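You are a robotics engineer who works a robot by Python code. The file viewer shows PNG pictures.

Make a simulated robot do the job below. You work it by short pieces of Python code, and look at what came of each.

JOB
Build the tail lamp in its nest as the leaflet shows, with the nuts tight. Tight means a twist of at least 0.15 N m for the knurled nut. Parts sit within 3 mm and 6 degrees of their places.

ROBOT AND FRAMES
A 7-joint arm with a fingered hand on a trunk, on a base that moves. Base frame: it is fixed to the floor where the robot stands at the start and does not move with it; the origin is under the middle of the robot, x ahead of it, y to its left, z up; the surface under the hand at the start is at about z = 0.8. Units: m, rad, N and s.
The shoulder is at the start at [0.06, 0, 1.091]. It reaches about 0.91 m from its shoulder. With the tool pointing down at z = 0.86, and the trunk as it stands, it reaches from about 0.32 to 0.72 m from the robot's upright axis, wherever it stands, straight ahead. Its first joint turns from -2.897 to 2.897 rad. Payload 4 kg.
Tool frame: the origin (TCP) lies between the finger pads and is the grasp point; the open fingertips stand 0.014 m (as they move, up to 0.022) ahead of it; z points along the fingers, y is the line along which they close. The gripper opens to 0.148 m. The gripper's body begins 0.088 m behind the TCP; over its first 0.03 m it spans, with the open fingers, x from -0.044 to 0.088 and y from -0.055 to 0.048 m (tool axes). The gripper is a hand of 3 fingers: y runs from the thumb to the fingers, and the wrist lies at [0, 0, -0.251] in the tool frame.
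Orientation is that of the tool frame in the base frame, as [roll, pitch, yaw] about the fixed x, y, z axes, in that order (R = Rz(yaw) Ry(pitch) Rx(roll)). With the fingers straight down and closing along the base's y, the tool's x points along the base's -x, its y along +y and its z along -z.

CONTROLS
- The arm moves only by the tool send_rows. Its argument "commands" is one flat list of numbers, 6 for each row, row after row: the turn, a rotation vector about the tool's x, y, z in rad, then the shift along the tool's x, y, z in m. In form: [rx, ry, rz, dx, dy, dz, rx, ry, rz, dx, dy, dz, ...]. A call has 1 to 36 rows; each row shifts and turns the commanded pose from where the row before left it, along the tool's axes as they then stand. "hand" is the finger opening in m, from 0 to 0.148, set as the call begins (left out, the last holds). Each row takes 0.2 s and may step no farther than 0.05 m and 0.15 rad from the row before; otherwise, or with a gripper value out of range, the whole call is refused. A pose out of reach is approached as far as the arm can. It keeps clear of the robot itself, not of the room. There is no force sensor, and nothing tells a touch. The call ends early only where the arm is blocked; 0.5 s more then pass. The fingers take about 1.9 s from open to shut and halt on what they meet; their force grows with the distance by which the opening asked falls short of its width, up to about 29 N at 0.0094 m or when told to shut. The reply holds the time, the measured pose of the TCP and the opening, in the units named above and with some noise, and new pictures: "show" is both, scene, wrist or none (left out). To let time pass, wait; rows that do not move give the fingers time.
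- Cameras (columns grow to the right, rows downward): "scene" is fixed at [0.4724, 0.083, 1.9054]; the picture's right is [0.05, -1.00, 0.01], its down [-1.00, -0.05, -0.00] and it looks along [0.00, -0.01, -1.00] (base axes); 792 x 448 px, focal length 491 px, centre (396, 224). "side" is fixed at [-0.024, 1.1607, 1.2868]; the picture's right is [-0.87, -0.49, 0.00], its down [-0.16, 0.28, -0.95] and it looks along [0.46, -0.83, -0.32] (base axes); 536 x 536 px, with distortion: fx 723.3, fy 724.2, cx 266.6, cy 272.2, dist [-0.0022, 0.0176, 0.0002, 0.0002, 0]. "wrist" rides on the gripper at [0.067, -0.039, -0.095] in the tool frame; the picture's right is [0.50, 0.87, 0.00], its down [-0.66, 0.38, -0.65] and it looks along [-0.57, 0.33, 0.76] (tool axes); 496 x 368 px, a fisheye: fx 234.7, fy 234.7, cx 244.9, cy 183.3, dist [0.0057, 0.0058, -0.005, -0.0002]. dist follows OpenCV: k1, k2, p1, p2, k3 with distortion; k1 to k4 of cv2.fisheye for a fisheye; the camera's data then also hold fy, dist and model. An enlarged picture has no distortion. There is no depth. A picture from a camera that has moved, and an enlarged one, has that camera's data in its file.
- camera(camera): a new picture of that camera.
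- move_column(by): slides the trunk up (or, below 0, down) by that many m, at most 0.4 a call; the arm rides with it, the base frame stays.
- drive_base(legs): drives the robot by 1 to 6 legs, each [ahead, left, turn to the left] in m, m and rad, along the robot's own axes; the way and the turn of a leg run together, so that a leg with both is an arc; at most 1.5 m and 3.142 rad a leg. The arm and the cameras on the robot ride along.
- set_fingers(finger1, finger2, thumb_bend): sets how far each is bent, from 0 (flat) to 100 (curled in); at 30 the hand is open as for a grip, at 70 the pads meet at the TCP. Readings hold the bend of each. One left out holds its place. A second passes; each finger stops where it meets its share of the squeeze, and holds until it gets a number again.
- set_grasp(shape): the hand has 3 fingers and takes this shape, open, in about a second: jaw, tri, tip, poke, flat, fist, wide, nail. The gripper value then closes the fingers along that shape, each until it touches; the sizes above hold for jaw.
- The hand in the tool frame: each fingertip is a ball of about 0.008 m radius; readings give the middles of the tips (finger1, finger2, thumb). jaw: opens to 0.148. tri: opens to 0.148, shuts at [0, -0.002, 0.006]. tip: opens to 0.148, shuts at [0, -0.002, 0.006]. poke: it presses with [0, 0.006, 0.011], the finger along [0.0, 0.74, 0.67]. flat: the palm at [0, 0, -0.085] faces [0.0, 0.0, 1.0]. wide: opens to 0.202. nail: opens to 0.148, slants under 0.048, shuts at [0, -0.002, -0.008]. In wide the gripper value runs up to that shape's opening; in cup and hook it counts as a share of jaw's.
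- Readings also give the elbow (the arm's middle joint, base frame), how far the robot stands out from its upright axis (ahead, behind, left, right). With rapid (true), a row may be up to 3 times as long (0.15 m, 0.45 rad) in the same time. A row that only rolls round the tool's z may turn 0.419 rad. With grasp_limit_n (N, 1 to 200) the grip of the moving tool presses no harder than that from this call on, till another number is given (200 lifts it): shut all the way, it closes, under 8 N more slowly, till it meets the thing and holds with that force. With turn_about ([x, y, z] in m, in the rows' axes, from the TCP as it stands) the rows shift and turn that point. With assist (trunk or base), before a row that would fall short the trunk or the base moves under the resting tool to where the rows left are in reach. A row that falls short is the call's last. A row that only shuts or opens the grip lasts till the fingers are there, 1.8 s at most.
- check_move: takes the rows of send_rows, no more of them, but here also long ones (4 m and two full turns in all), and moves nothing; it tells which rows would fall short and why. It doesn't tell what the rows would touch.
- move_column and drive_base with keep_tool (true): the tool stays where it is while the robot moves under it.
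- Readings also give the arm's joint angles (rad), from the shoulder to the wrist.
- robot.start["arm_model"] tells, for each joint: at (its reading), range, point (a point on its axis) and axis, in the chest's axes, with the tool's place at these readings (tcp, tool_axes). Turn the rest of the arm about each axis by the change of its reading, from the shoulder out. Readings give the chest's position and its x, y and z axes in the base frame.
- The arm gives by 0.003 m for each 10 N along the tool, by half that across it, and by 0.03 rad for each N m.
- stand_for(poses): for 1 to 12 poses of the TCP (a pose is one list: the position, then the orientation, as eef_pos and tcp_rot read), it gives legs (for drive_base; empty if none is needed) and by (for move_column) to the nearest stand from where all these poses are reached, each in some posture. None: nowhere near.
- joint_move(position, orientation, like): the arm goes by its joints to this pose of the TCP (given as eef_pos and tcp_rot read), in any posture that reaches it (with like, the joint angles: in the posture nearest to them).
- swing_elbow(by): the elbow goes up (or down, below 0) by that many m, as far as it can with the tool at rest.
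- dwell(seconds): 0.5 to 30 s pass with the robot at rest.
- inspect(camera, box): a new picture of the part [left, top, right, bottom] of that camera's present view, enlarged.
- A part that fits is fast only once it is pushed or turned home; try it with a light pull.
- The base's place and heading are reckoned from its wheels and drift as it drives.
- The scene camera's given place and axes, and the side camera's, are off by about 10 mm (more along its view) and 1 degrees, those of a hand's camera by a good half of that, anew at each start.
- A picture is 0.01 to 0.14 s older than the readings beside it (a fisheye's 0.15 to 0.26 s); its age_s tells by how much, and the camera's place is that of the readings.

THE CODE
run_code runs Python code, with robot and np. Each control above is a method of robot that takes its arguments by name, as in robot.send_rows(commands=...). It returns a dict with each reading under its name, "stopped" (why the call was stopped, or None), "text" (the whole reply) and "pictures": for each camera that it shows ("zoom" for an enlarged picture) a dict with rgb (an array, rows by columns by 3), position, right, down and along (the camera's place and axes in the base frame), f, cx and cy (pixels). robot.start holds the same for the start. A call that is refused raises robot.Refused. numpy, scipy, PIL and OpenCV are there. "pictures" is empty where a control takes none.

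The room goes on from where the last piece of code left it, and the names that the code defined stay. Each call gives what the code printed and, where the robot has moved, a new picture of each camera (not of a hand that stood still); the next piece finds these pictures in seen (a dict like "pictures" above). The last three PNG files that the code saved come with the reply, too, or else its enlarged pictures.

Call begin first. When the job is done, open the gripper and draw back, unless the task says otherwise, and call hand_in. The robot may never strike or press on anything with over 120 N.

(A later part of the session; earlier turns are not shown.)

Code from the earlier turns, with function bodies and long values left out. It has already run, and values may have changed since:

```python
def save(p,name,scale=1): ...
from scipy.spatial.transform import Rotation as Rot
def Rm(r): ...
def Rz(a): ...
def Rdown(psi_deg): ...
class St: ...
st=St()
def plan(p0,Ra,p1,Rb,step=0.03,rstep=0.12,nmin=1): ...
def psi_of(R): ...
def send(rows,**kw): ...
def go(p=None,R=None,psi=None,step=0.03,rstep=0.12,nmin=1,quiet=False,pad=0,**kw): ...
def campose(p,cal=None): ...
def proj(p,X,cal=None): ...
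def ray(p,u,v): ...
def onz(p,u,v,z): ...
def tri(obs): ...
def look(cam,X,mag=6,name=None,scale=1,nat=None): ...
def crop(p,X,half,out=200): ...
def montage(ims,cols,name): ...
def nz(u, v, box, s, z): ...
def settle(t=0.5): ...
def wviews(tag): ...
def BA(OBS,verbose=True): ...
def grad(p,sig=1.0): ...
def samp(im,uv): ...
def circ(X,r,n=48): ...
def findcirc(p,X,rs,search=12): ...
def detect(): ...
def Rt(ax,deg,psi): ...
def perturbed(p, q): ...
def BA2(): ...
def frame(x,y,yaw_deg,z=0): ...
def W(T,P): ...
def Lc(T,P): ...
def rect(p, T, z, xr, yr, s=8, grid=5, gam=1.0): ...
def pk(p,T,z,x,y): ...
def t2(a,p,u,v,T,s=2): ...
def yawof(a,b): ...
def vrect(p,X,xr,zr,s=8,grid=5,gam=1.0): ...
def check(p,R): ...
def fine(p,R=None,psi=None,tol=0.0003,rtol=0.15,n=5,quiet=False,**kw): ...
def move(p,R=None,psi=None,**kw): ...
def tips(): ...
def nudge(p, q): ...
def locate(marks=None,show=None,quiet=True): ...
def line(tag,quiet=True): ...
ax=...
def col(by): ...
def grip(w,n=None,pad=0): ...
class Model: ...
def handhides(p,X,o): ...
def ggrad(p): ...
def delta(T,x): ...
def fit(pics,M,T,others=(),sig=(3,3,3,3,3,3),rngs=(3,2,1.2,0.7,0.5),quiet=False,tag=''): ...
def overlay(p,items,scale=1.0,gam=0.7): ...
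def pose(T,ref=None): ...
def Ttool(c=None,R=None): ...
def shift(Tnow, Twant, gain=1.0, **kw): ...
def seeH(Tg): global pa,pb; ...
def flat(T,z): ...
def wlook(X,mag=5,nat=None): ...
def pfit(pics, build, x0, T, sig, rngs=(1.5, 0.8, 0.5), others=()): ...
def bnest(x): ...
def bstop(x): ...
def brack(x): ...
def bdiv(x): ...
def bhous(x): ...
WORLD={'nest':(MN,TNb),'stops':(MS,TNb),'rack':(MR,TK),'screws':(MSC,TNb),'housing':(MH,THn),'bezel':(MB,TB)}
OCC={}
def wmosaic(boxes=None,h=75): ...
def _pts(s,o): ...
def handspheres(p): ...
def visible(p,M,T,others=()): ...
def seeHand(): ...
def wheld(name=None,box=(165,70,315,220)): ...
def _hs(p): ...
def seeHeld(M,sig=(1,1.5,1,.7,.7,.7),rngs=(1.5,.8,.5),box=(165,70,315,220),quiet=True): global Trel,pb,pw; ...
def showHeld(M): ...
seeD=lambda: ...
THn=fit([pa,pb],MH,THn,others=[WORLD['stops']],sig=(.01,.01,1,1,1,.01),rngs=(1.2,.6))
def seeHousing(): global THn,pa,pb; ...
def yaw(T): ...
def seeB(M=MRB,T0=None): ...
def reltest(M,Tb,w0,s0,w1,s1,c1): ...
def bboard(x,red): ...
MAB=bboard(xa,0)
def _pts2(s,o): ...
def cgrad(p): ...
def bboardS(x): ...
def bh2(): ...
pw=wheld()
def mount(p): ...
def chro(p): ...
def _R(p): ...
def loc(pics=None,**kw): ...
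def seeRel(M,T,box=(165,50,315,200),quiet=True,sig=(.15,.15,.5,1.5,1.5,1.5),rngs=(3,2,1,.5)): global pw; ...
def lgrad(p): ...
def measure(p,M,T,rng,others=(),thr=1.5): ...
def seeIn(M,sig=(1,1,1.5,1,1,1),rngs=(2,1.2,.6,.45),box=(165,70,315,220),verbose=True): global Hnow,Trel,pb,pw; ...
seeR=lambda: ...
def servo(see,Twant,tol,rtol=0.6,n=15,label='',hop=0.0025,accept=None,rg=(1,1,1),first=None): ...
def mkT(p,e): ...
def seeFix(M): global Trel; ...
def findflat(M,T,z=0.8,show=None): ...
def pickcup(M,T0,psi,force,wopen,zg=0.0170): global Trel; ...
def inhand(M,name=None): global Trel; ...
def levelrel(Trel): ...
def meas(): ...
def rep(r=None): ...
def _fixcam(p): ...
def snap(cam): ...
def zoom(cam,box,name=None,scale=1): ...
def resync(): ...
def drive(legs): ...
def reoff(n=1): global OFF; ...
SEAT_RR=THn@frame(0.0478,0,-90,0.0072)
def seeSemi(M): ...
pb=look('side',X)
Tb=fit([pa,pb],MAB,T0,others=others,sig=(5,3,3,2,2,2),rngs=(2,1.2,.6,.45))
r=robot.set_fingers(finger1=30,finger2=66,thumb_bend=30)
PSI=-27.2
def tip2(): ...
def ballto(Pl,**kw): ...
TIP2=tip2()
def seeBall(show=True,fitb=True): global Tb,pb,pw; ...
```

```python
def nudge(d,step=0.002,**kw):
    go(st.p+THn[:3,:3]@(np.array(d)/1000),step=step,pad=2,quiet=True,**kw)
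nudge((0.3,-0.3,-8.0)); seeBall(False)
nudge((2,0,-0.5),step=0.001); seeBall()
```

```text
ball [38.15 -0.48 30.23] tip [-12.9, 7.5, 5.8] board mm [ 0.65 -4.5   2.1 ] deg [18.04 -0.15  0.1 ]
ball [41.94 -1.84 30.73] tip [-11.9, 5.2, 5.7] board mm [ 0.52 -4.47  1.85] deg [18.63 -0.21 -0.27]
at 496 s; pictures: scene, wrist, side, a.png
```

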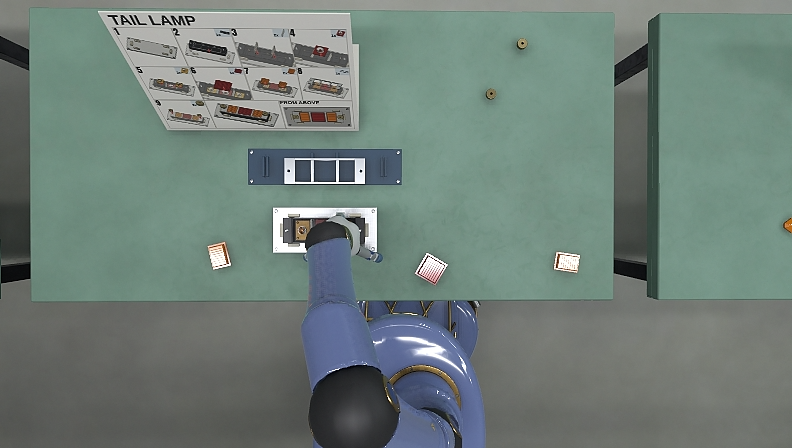

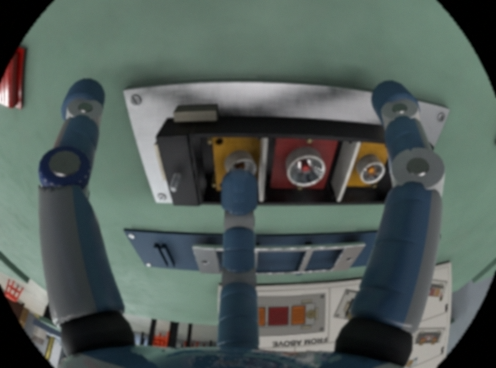

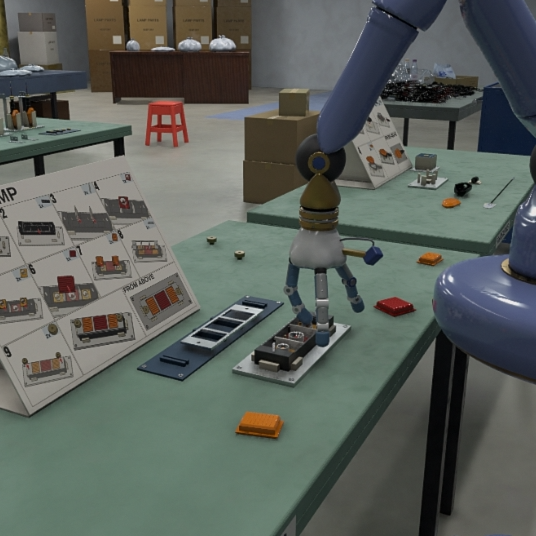

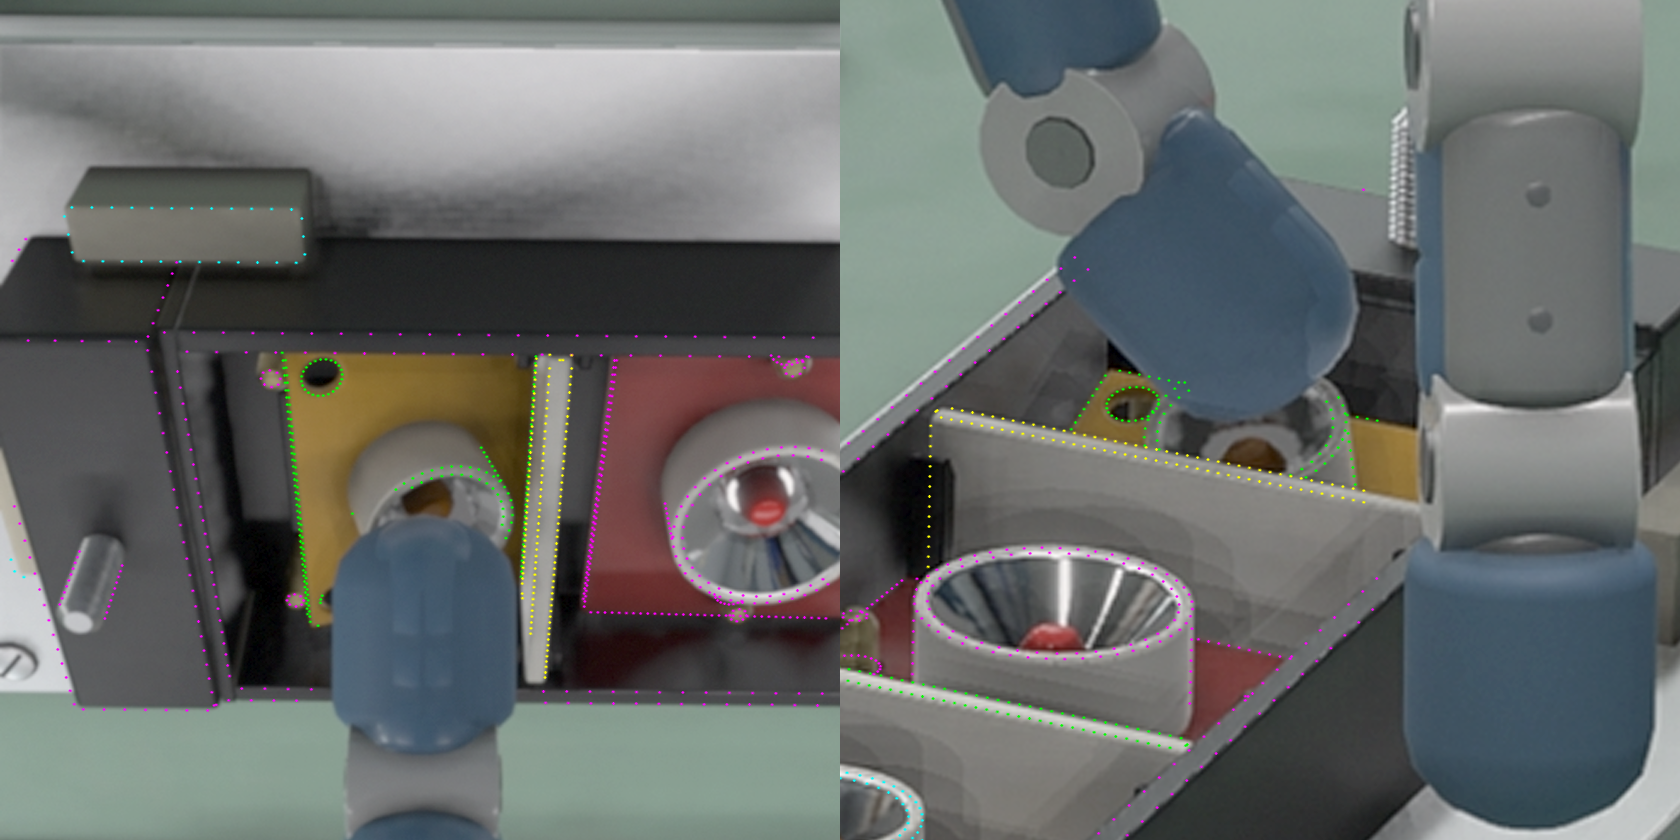

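```python
print(st.r['bend'],tips())
nudge((0,0,6)); seeBall(); print(st.r['bend'],tips())
```

```text
[30.0, 67.0, 30.0] [[70.9, 40.6, 5.7], [-11.9, 5.2, 5.7], [0.1, -87.2, 4.5]]
ball [40.36  0.77 34.44] tip [-14.0, 8.4, 6.5] board mm [ 0.53 -4.46  2.02] deg [18.56 -0.28 -0.15]
[30.0, 66.0, 30.0] [[70.9, 40.6, 5.7], [-14.0, 8.4, 6.5], [0.1, -87.2, 4.5]]
at 498 s; pictures: scene, wrist, side, a.png
```

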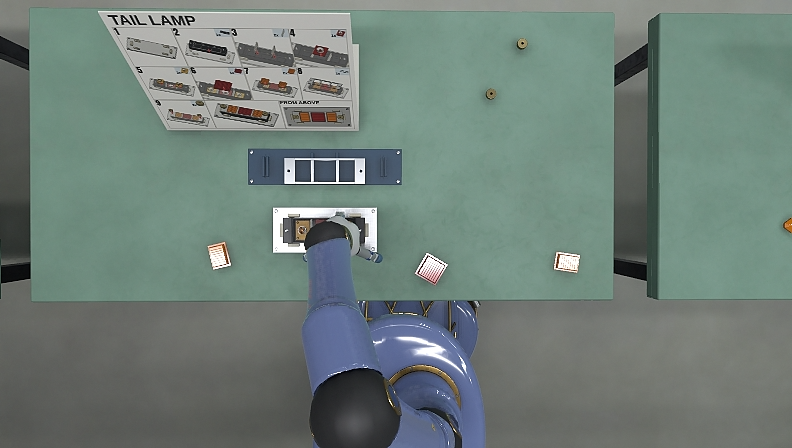

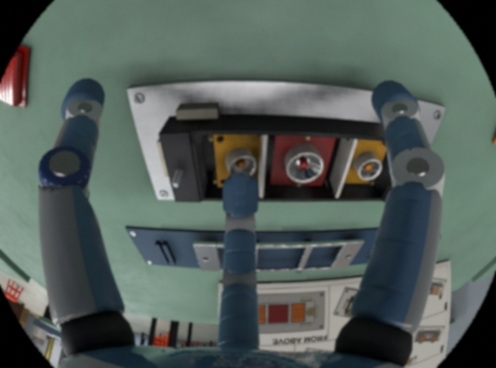

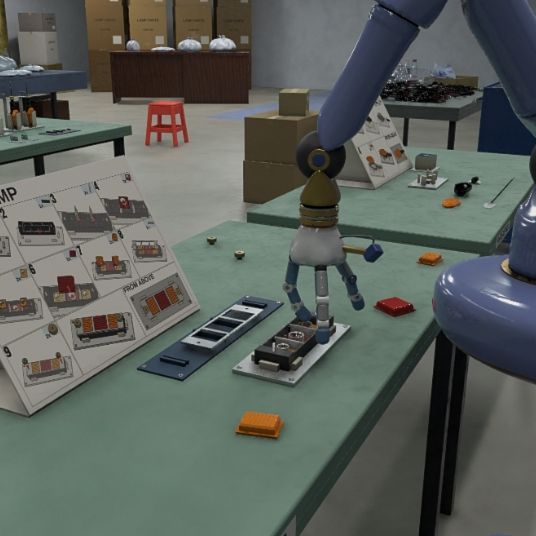

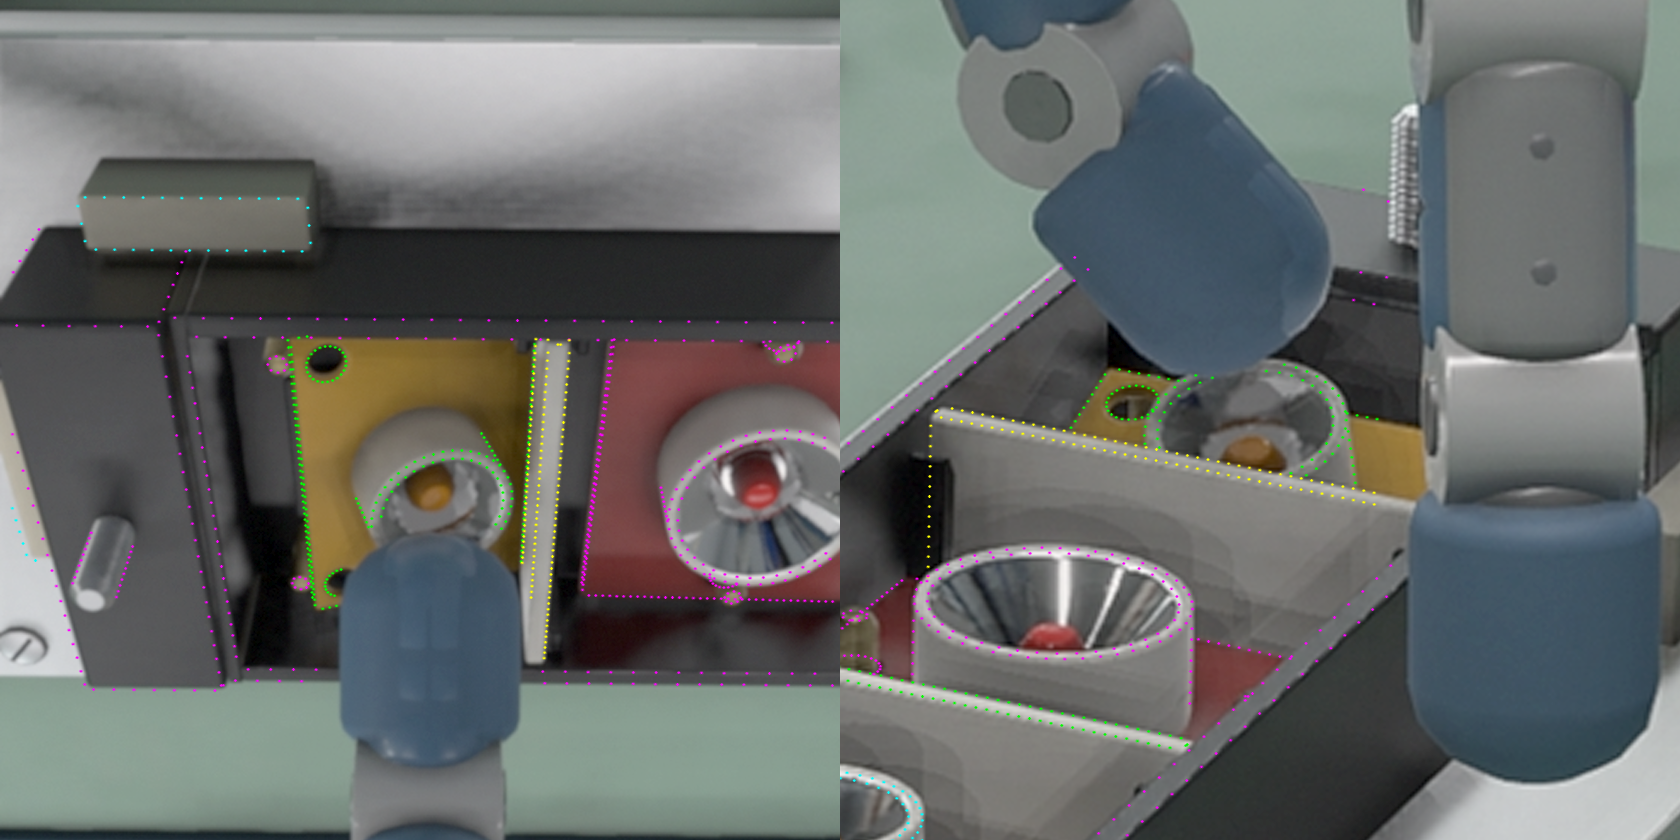

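```python
nudge((0,0,40),step=0.01)
go(hand=0.10,grasp_limit_n=20,quiet=True,pad=3)
move(W(THn,[0.080,0.0,0.05]),psi=63,pad=2); settle()
T=loc(None,rngs=(2.5,1.2,0.6),extra=[(MAB,Tb)])
p1=perturbed(look('wrist',W(THn,[0.055,0,0.014]),6),st.q)
others=[WORLD['housing'],WORLD['stops']]+list(OCC.values())
save(np.hstack([overlay(p1,[],1.9,0.6),overlay(p1,[(MAB,Tb)]+others,1.9)]),'a.png'); print(Lc(THn,campose(p1)[0]))
```

```text
t 504.2 pos [0.4499 0.1402 0.858 ] psi 62.94 err mm [0.4 0.  0. ] rot err [ 0.01 -0.24 -0.06] w 0.0984 
[ 0.1544 -0.0021  0.1442]
at 505 s; pictures: scene, wrist, side, a.png
```

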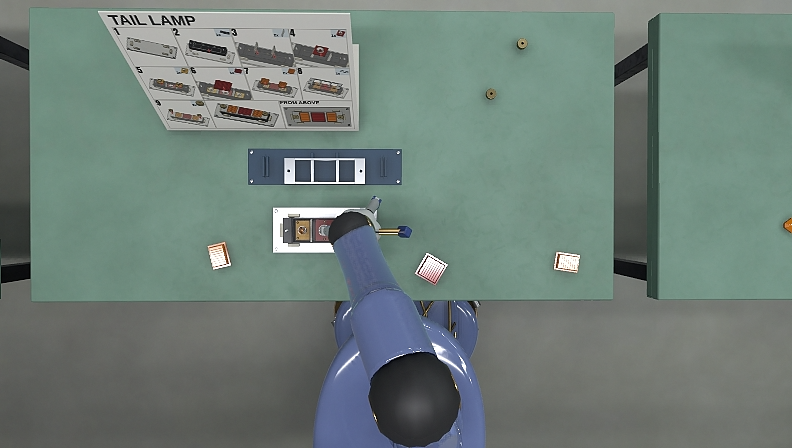

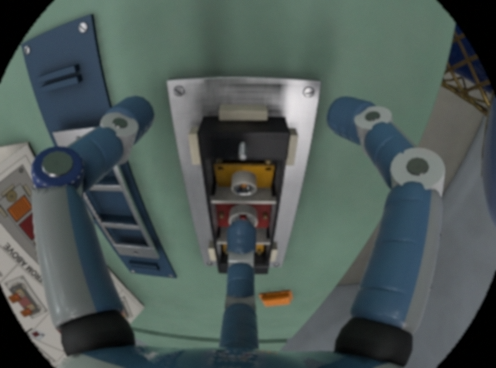

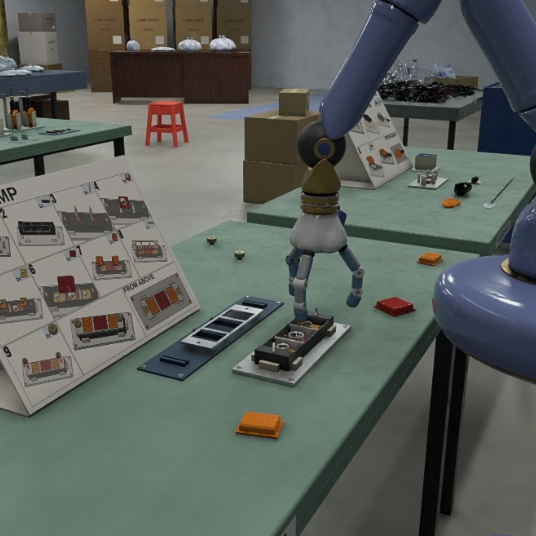

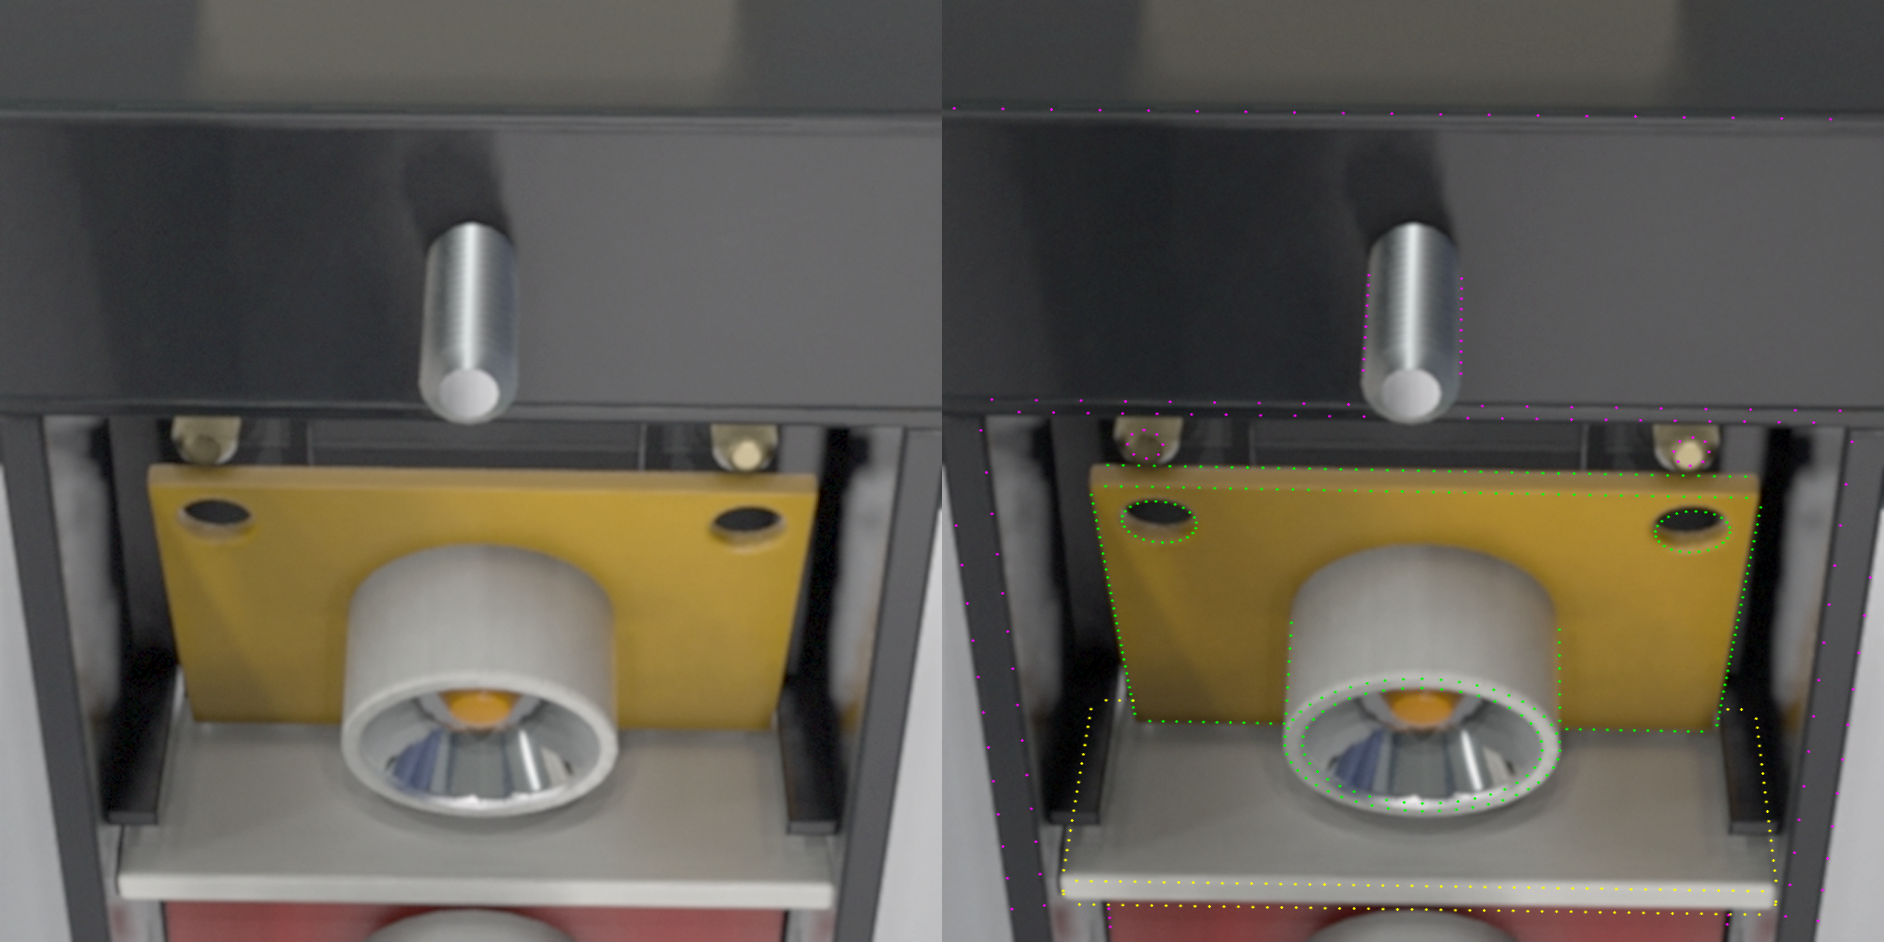

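```python
go(st.p+[0,0,0.04],quiet=True)
robot.set_grasp(shape='jaw'); 
move(W(THn,[0.04,0,0.09]),psi=-60,quiet=True,hand=0.03); move(st.p,psi=-177.2,quiet=True)
grip(0.0,20); settle(1.0); print(tips(),st.r['joint_angles'])
ax=THn[:3,1]
def Rt(psi,t): return Rot.from_rotvec(np.radians(t)*ax).as_matrix()@Rdown(psi)
RT=Rt(-177.2,12)
tp=np.array(st.r['fingertips']); MID=tp[:2].mean(0)
print((THn[:3,:3].T@RT@(tp-MID).T).T*1000)
move(W(THn,np.array([38.5,-0.5,38])/1000)-RT@MID,R=RT,step=0.01,pad=2)
def seeTips(show=True,fitb=True):
    global Tb,pw,pb
    settle(0.5); pics=wmosaic()
    T=loc(pics,rngs=(2.5,1.2,0.6),extra=[(MAB,Tb)])
    pw=perturbed(wheld(box=(165,80,315,230)),st.q); pb=look('side',Tb[:3,3]+[0,0,0.01],6)
    others=[WORLD['housing'],WORLD['stops']]+list(OCC.values())
    if fitb: Tb=fit([pw,pb],MAB,Tb,others=others,sig=(3,2,2,1.5,1.5,1.5),rngs=(2,1.2,.6,.45),quiet=True)
    print('balls',(Lc(THn,W(T,np.array(st.r['fingertips'])))*1000).round(1).tolist(),'tips',tips(),'\n   board',pose(np.linalg.inv(SEAT_RR)@Tb))
    if show: save(np.hstack([overlay(pw,[(MAB,Tb)]+others,1.7)[:840,:840],overlay(pb,[(MAB,Tb)]+others,3)[384:1224,384:1224]]),'a.png')
seeTips()
```

```text
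grip t 516.0 w 0.0 [70.0, 70.0, 70.0] [[5.4, 3.3, 5.7], [-6.1, 3.1, 5.7], [-0.2, -6.2, 6.0]]
Traceback (most recent call last):
  File "code85", line 4, in <module>
    grip(0.0,20); settle(1.0); print(tips(),st.r['joint_angles'])
                                            ~~~~^^^^^^^^^^^^^^^^
KeyError: 'joint_angles'
at 517 s; pictures: scene, wrist, side
```

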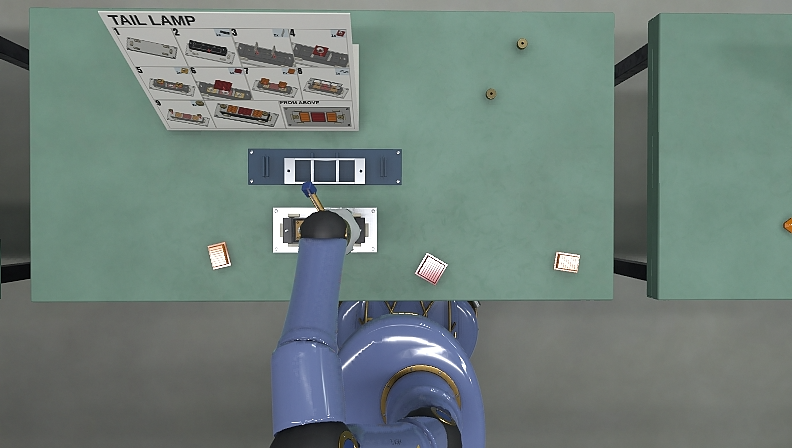

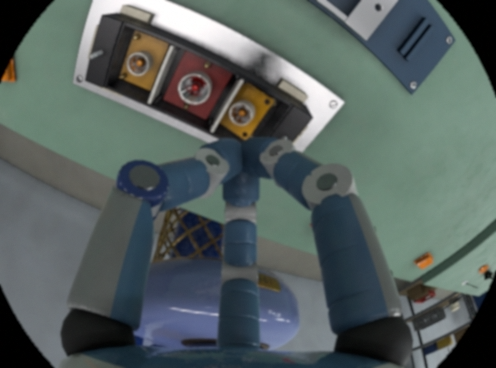

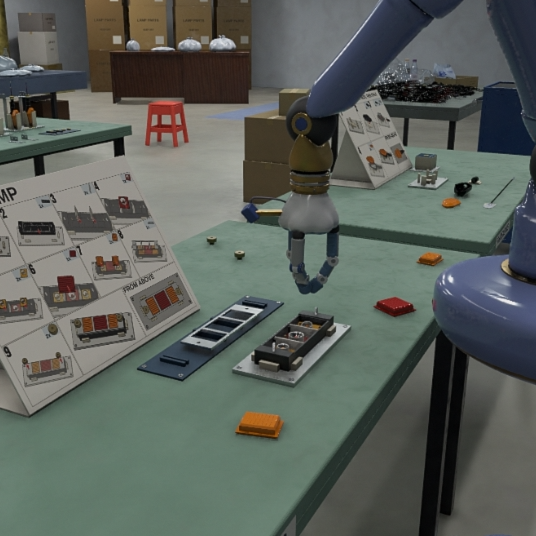

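```python
print([k for k in st.r if k not in ('text','pictures')])
ax=THn[:3,1]
def Rt(psi,t): return Rot.from_rotvec(np.radians(t)*ax).as_matrix()@Rdown(psi)
RT=Rt(-177.2,12)
tp=np.array(st.r['fingertips']); MID=tp[:2].mean(0)
print((THn[:3,:3].T@RT@(tp-MID).T).T*1000)
move(W(THn,np.array([39.5,-0.5,60])/1000)-RT@MID,R=RT,step=0.02,pad=0,quiet=True)
move(W(THn,np.array([39.5,-0.5,35])/1000)-RT@MID,R=RT,step=0.006,pad=2)
def seeTips(show=True,fitb=True):
    global Tb,pw,pb
    settle(0.5); pics=wmosaic()
    T=loc(pics,rngs=(2.5,1.2,0.6),extra=[(MAB,Tb)])
    pw=perturbed(wheld(box=(165,80,315,230)),st.q); pb=look('side',Tb[:3,3]+[0,0,0.01],6)
    others=[WORLD['housing'],WORLD['stops']]+list(OCC.values())
    if fitb: Tb=fit([pw,pb],MAB,Tb,others=others,sig=(3,2,2,1.5,1.5,1.5),rngs=(2,1.2,.6,.45),quiet=True)
    print('balls',(Lc(THn,W(T,np.array(st.r['fingertips'])))*1000).round(1).tolist(),'tips',tips(),'\n   board',pose(np.linalg.inv(SEAT_RR)@Tb))
    if show: save(np.hstack([overlay(pw,[(MAB,Tb)]+others,1.7)[:840,:840],overlay(pb,[(MAB,Tb)]+others,3)[384:1224,384:1224]]),'a.png')
seeTips()
```

```text
['stopped', 't', 'eef_pos', 'tcp_rot', 'gripper_width', 'shape', 'bend', 'fingertips', 'joint angles', 'elbow', 'trunk travel left (down, up)', 'robot x, y, heading', 'stands out', 'chest position', 'chest axes']
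[[ 0.1767  5.0498 -0.3951]
 [-0.1767 -5.0498  0.3951]
 [-8.4183 -0.4413  2.9639]]
t 519.4 pos [0.448  0.182  0.8503] psi -177.29 err mm [ 1.2 -0.1  1. ] rot err [-0.06  0.16 -0.05] w 0.0 
balls [[40.0, 6.7, 35.0], [39.6, -3.4, 35.8], [31.3, 1.2, 38.4]] tips [[5.2, 3.0, 6.2], [-4.9, 2.5, 5.5], [-0.3, -6.1, 4.7]] 
   board mm [ 0.5  -4.14  1.93] deg [18.08  0.16  0.06]
at 520 s; pictures: scene, wrist, side, a.png
```

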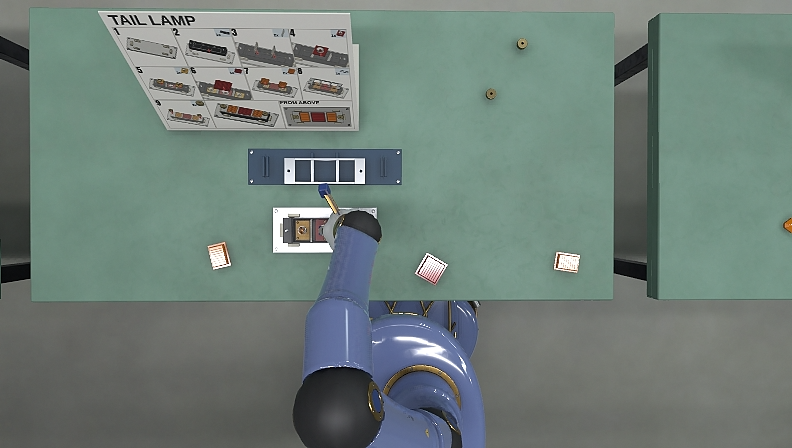

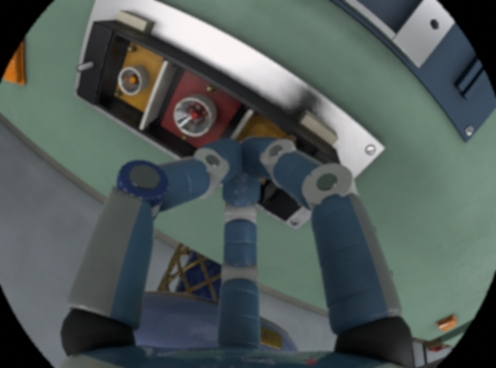

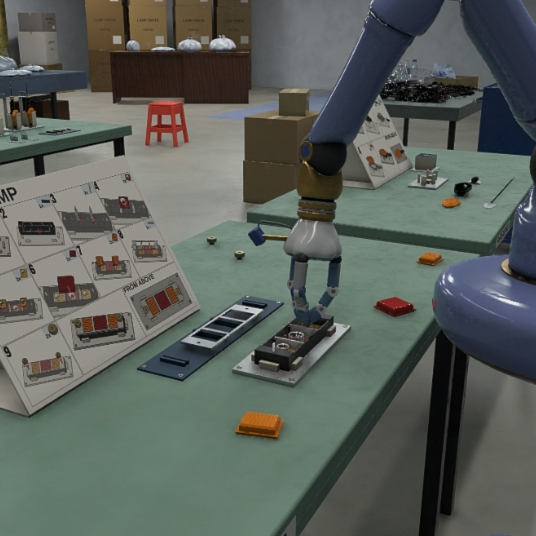

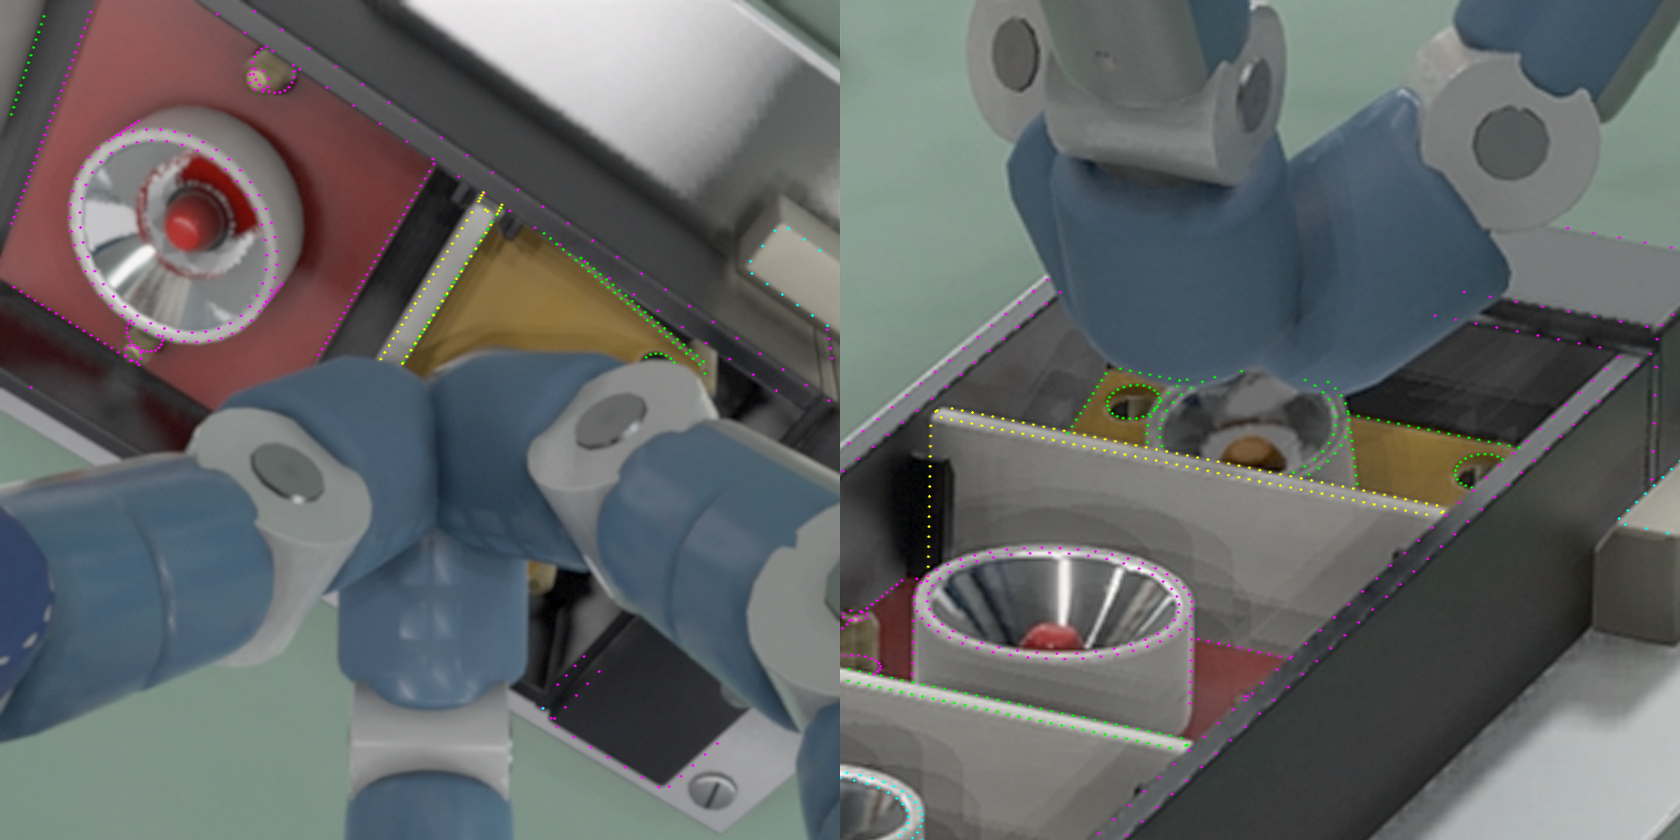

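```python
nudge((-0.8,-2.0,-3)); nudge((0,0,-4.0),step=0.001); seeTips(False)
nudge((3,0,0.4),step=0.0007); seeTips()
```

```text
balls [[38.2, 4.7, 29.5], [37.9, -5.4, 30.3], [29.6, -0.8, 32.8]] tips [[5.2, 3.0, 6.2], [-4.9, 2.5, 5.5], [-0.3, -6.1, 4.7]] 
   board mm [ 0.72 -4.4   1.43] deg [18.95 -0.53  1.7 ]
balls [[39.4, 3.0, 30.1], [39.4, -6.0, 30.7], [30.9, -1.5, 32.8]] tips [[4.2, 1.6, 6.1], [-4.8, 1.5, 5.5], [-0.3, -7.3, 5.2]] 
   board mm [ 0.67 -4.28  1.58] deg [20.29  0.16  0.56]
at 525 s; pictures: scene, wrist, side, a.png
```

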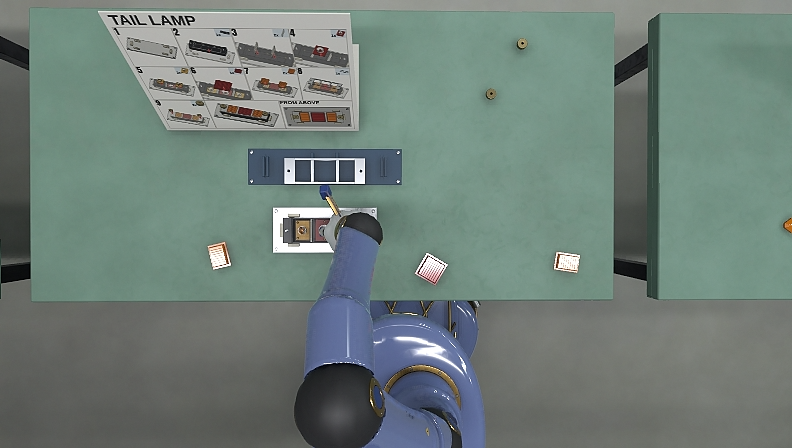

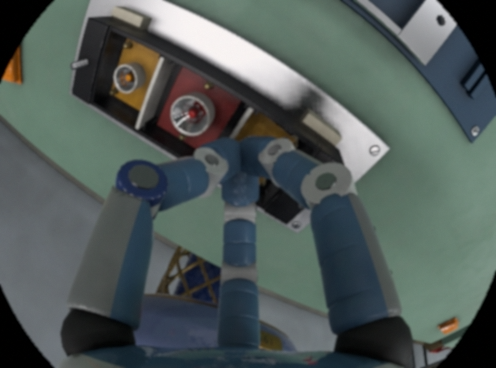

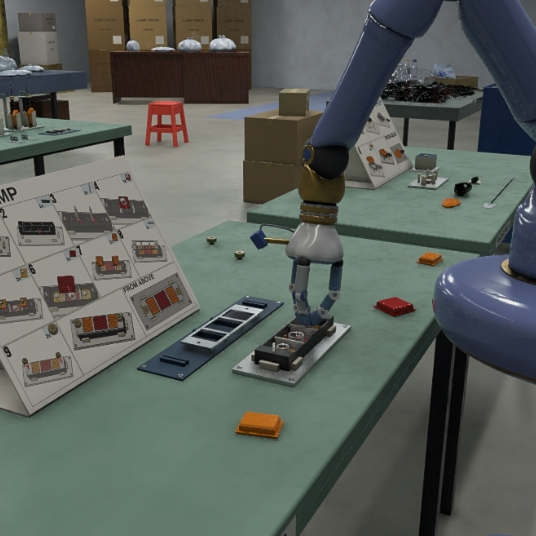

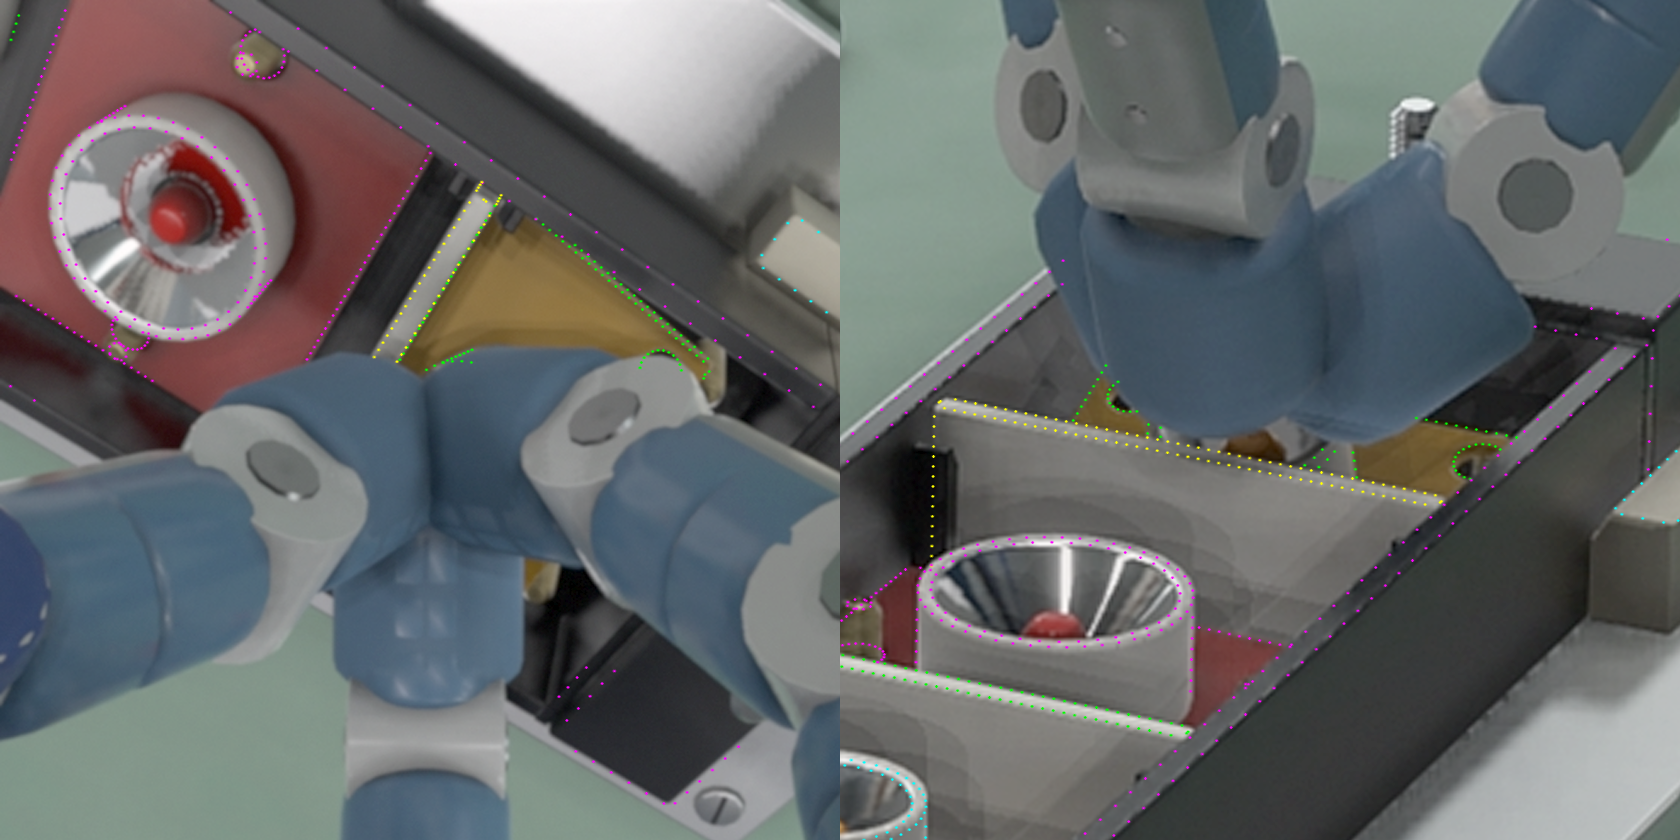

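```python
nudge((3,0,0.9),step=0.0007); seeTips(fitb=False)
```

```text
balls [[42.4, 2.7, 30.8], [42.4, -6.3, 31.4], [33.9, -1.8, 33.5]] tips [[4.2, 1.6, 6.1], [-4.8, 1.5, 5.5], [-0.3, -7.3, 5.2]] 
   board mm [ 0.67 -4.28  1.58] deg [20.29  0.16  0.56]
at 527 s; pictures: scene, wrist, side, a.png
```

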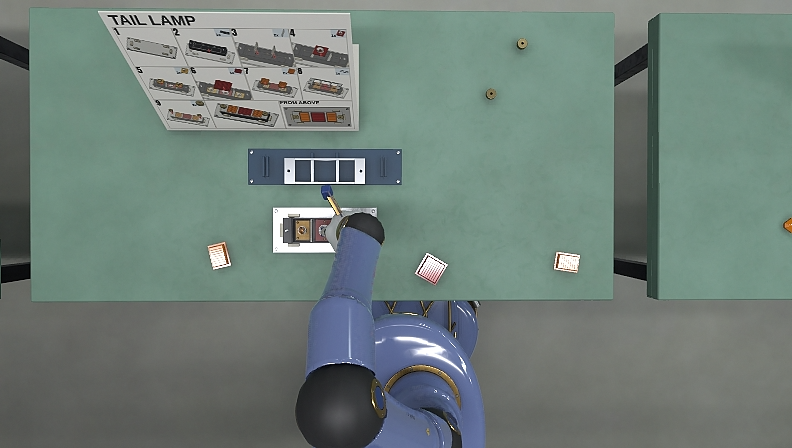

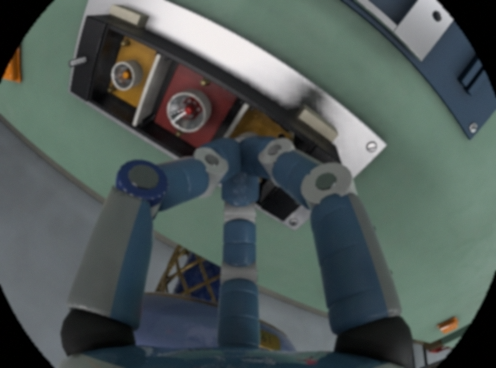

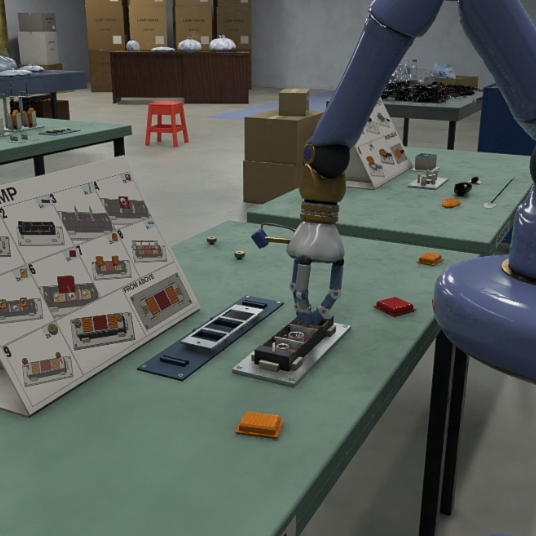

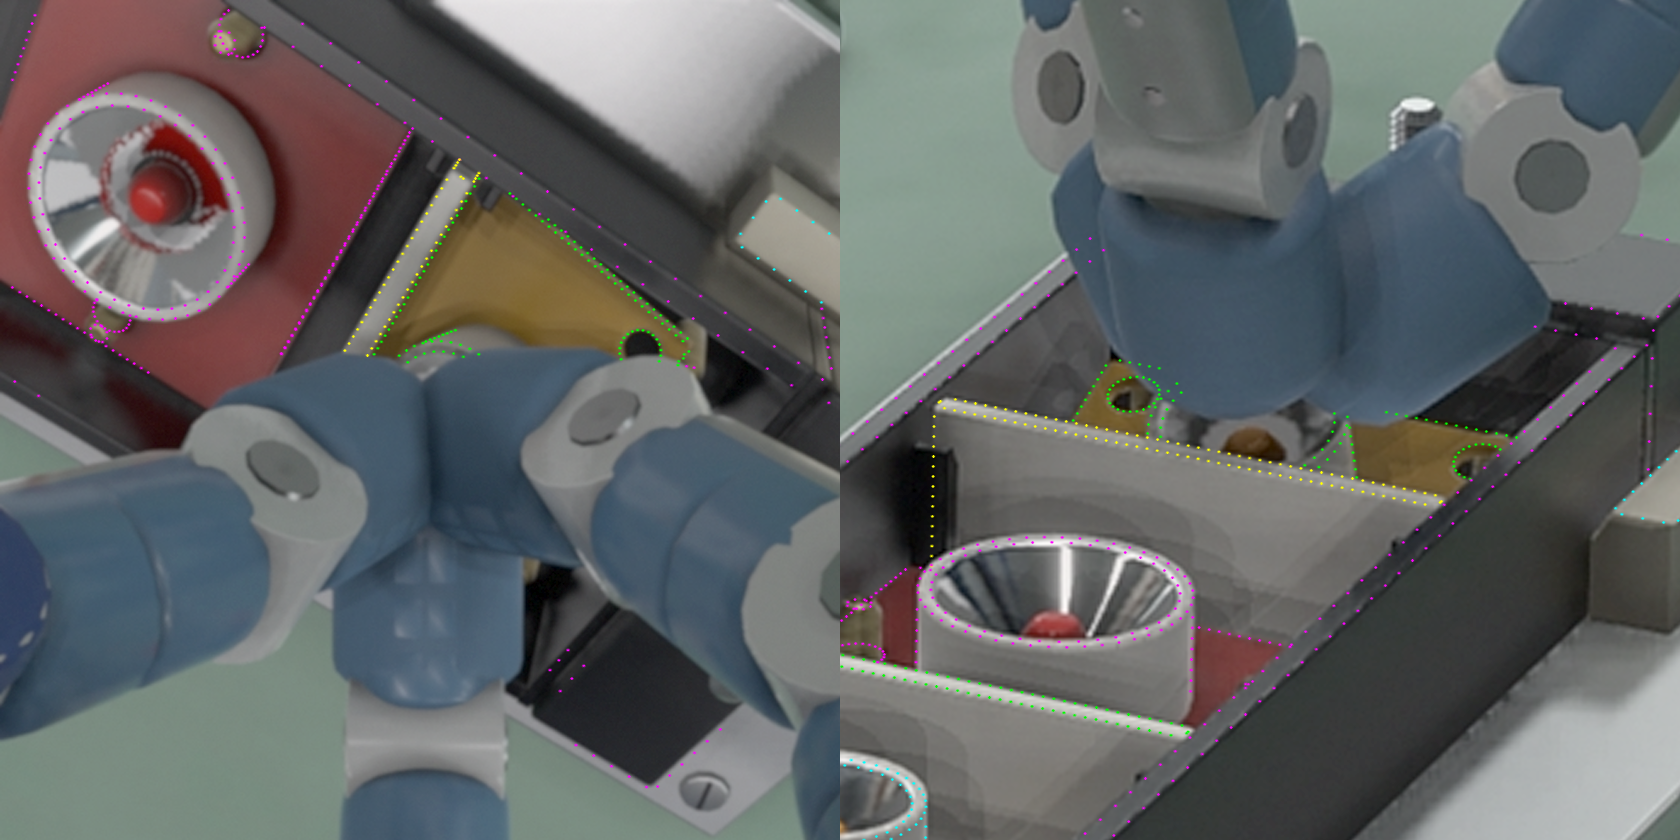

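```python
nudge((-1,0,12),step=0.004)
grip(0.021,20); settle(1.0)
tp=np.array(st.r['fingertips']); MID=tp[:2].mean(0); print(tips())
move(W(THn,np.array([39.5,-0.5,33])/1000)-RT@MID,R=RT,step=0.004,pad=2,quiet=True)
Tb=delta(SEAT_RR,np.array([np.radians(17),0,0,0.00055,-0.00462,0.00229]))
seeTips()
```

```text
grip t 528.8 w 0.0226 [64.0, 65.0, 63.0] [[16.1, 8.9, 5.8], [-15.9, 9.0, 5.8], [-0.1, -18.6, 5.7]]
[[16.1, 8.9, 5.8], [-15.9, 9.0, 5.8], [-0.1, -18.6, 5.7]]
balls [[39.5, 17.0, 32.7], [39.5, -15.0, 32.7], [12.6, 0.8, 38.5]] tips [[16.1, 8.9, 5.8], [-15.9, 9.0, 5.8], [-0.1, -18.6, 5.7]] 
   board mm [ 0.57 -4.7   2.45] deg [17.43  0.52  0.17]
at 532 s; pictures: scene, wrist, side, a.png
```

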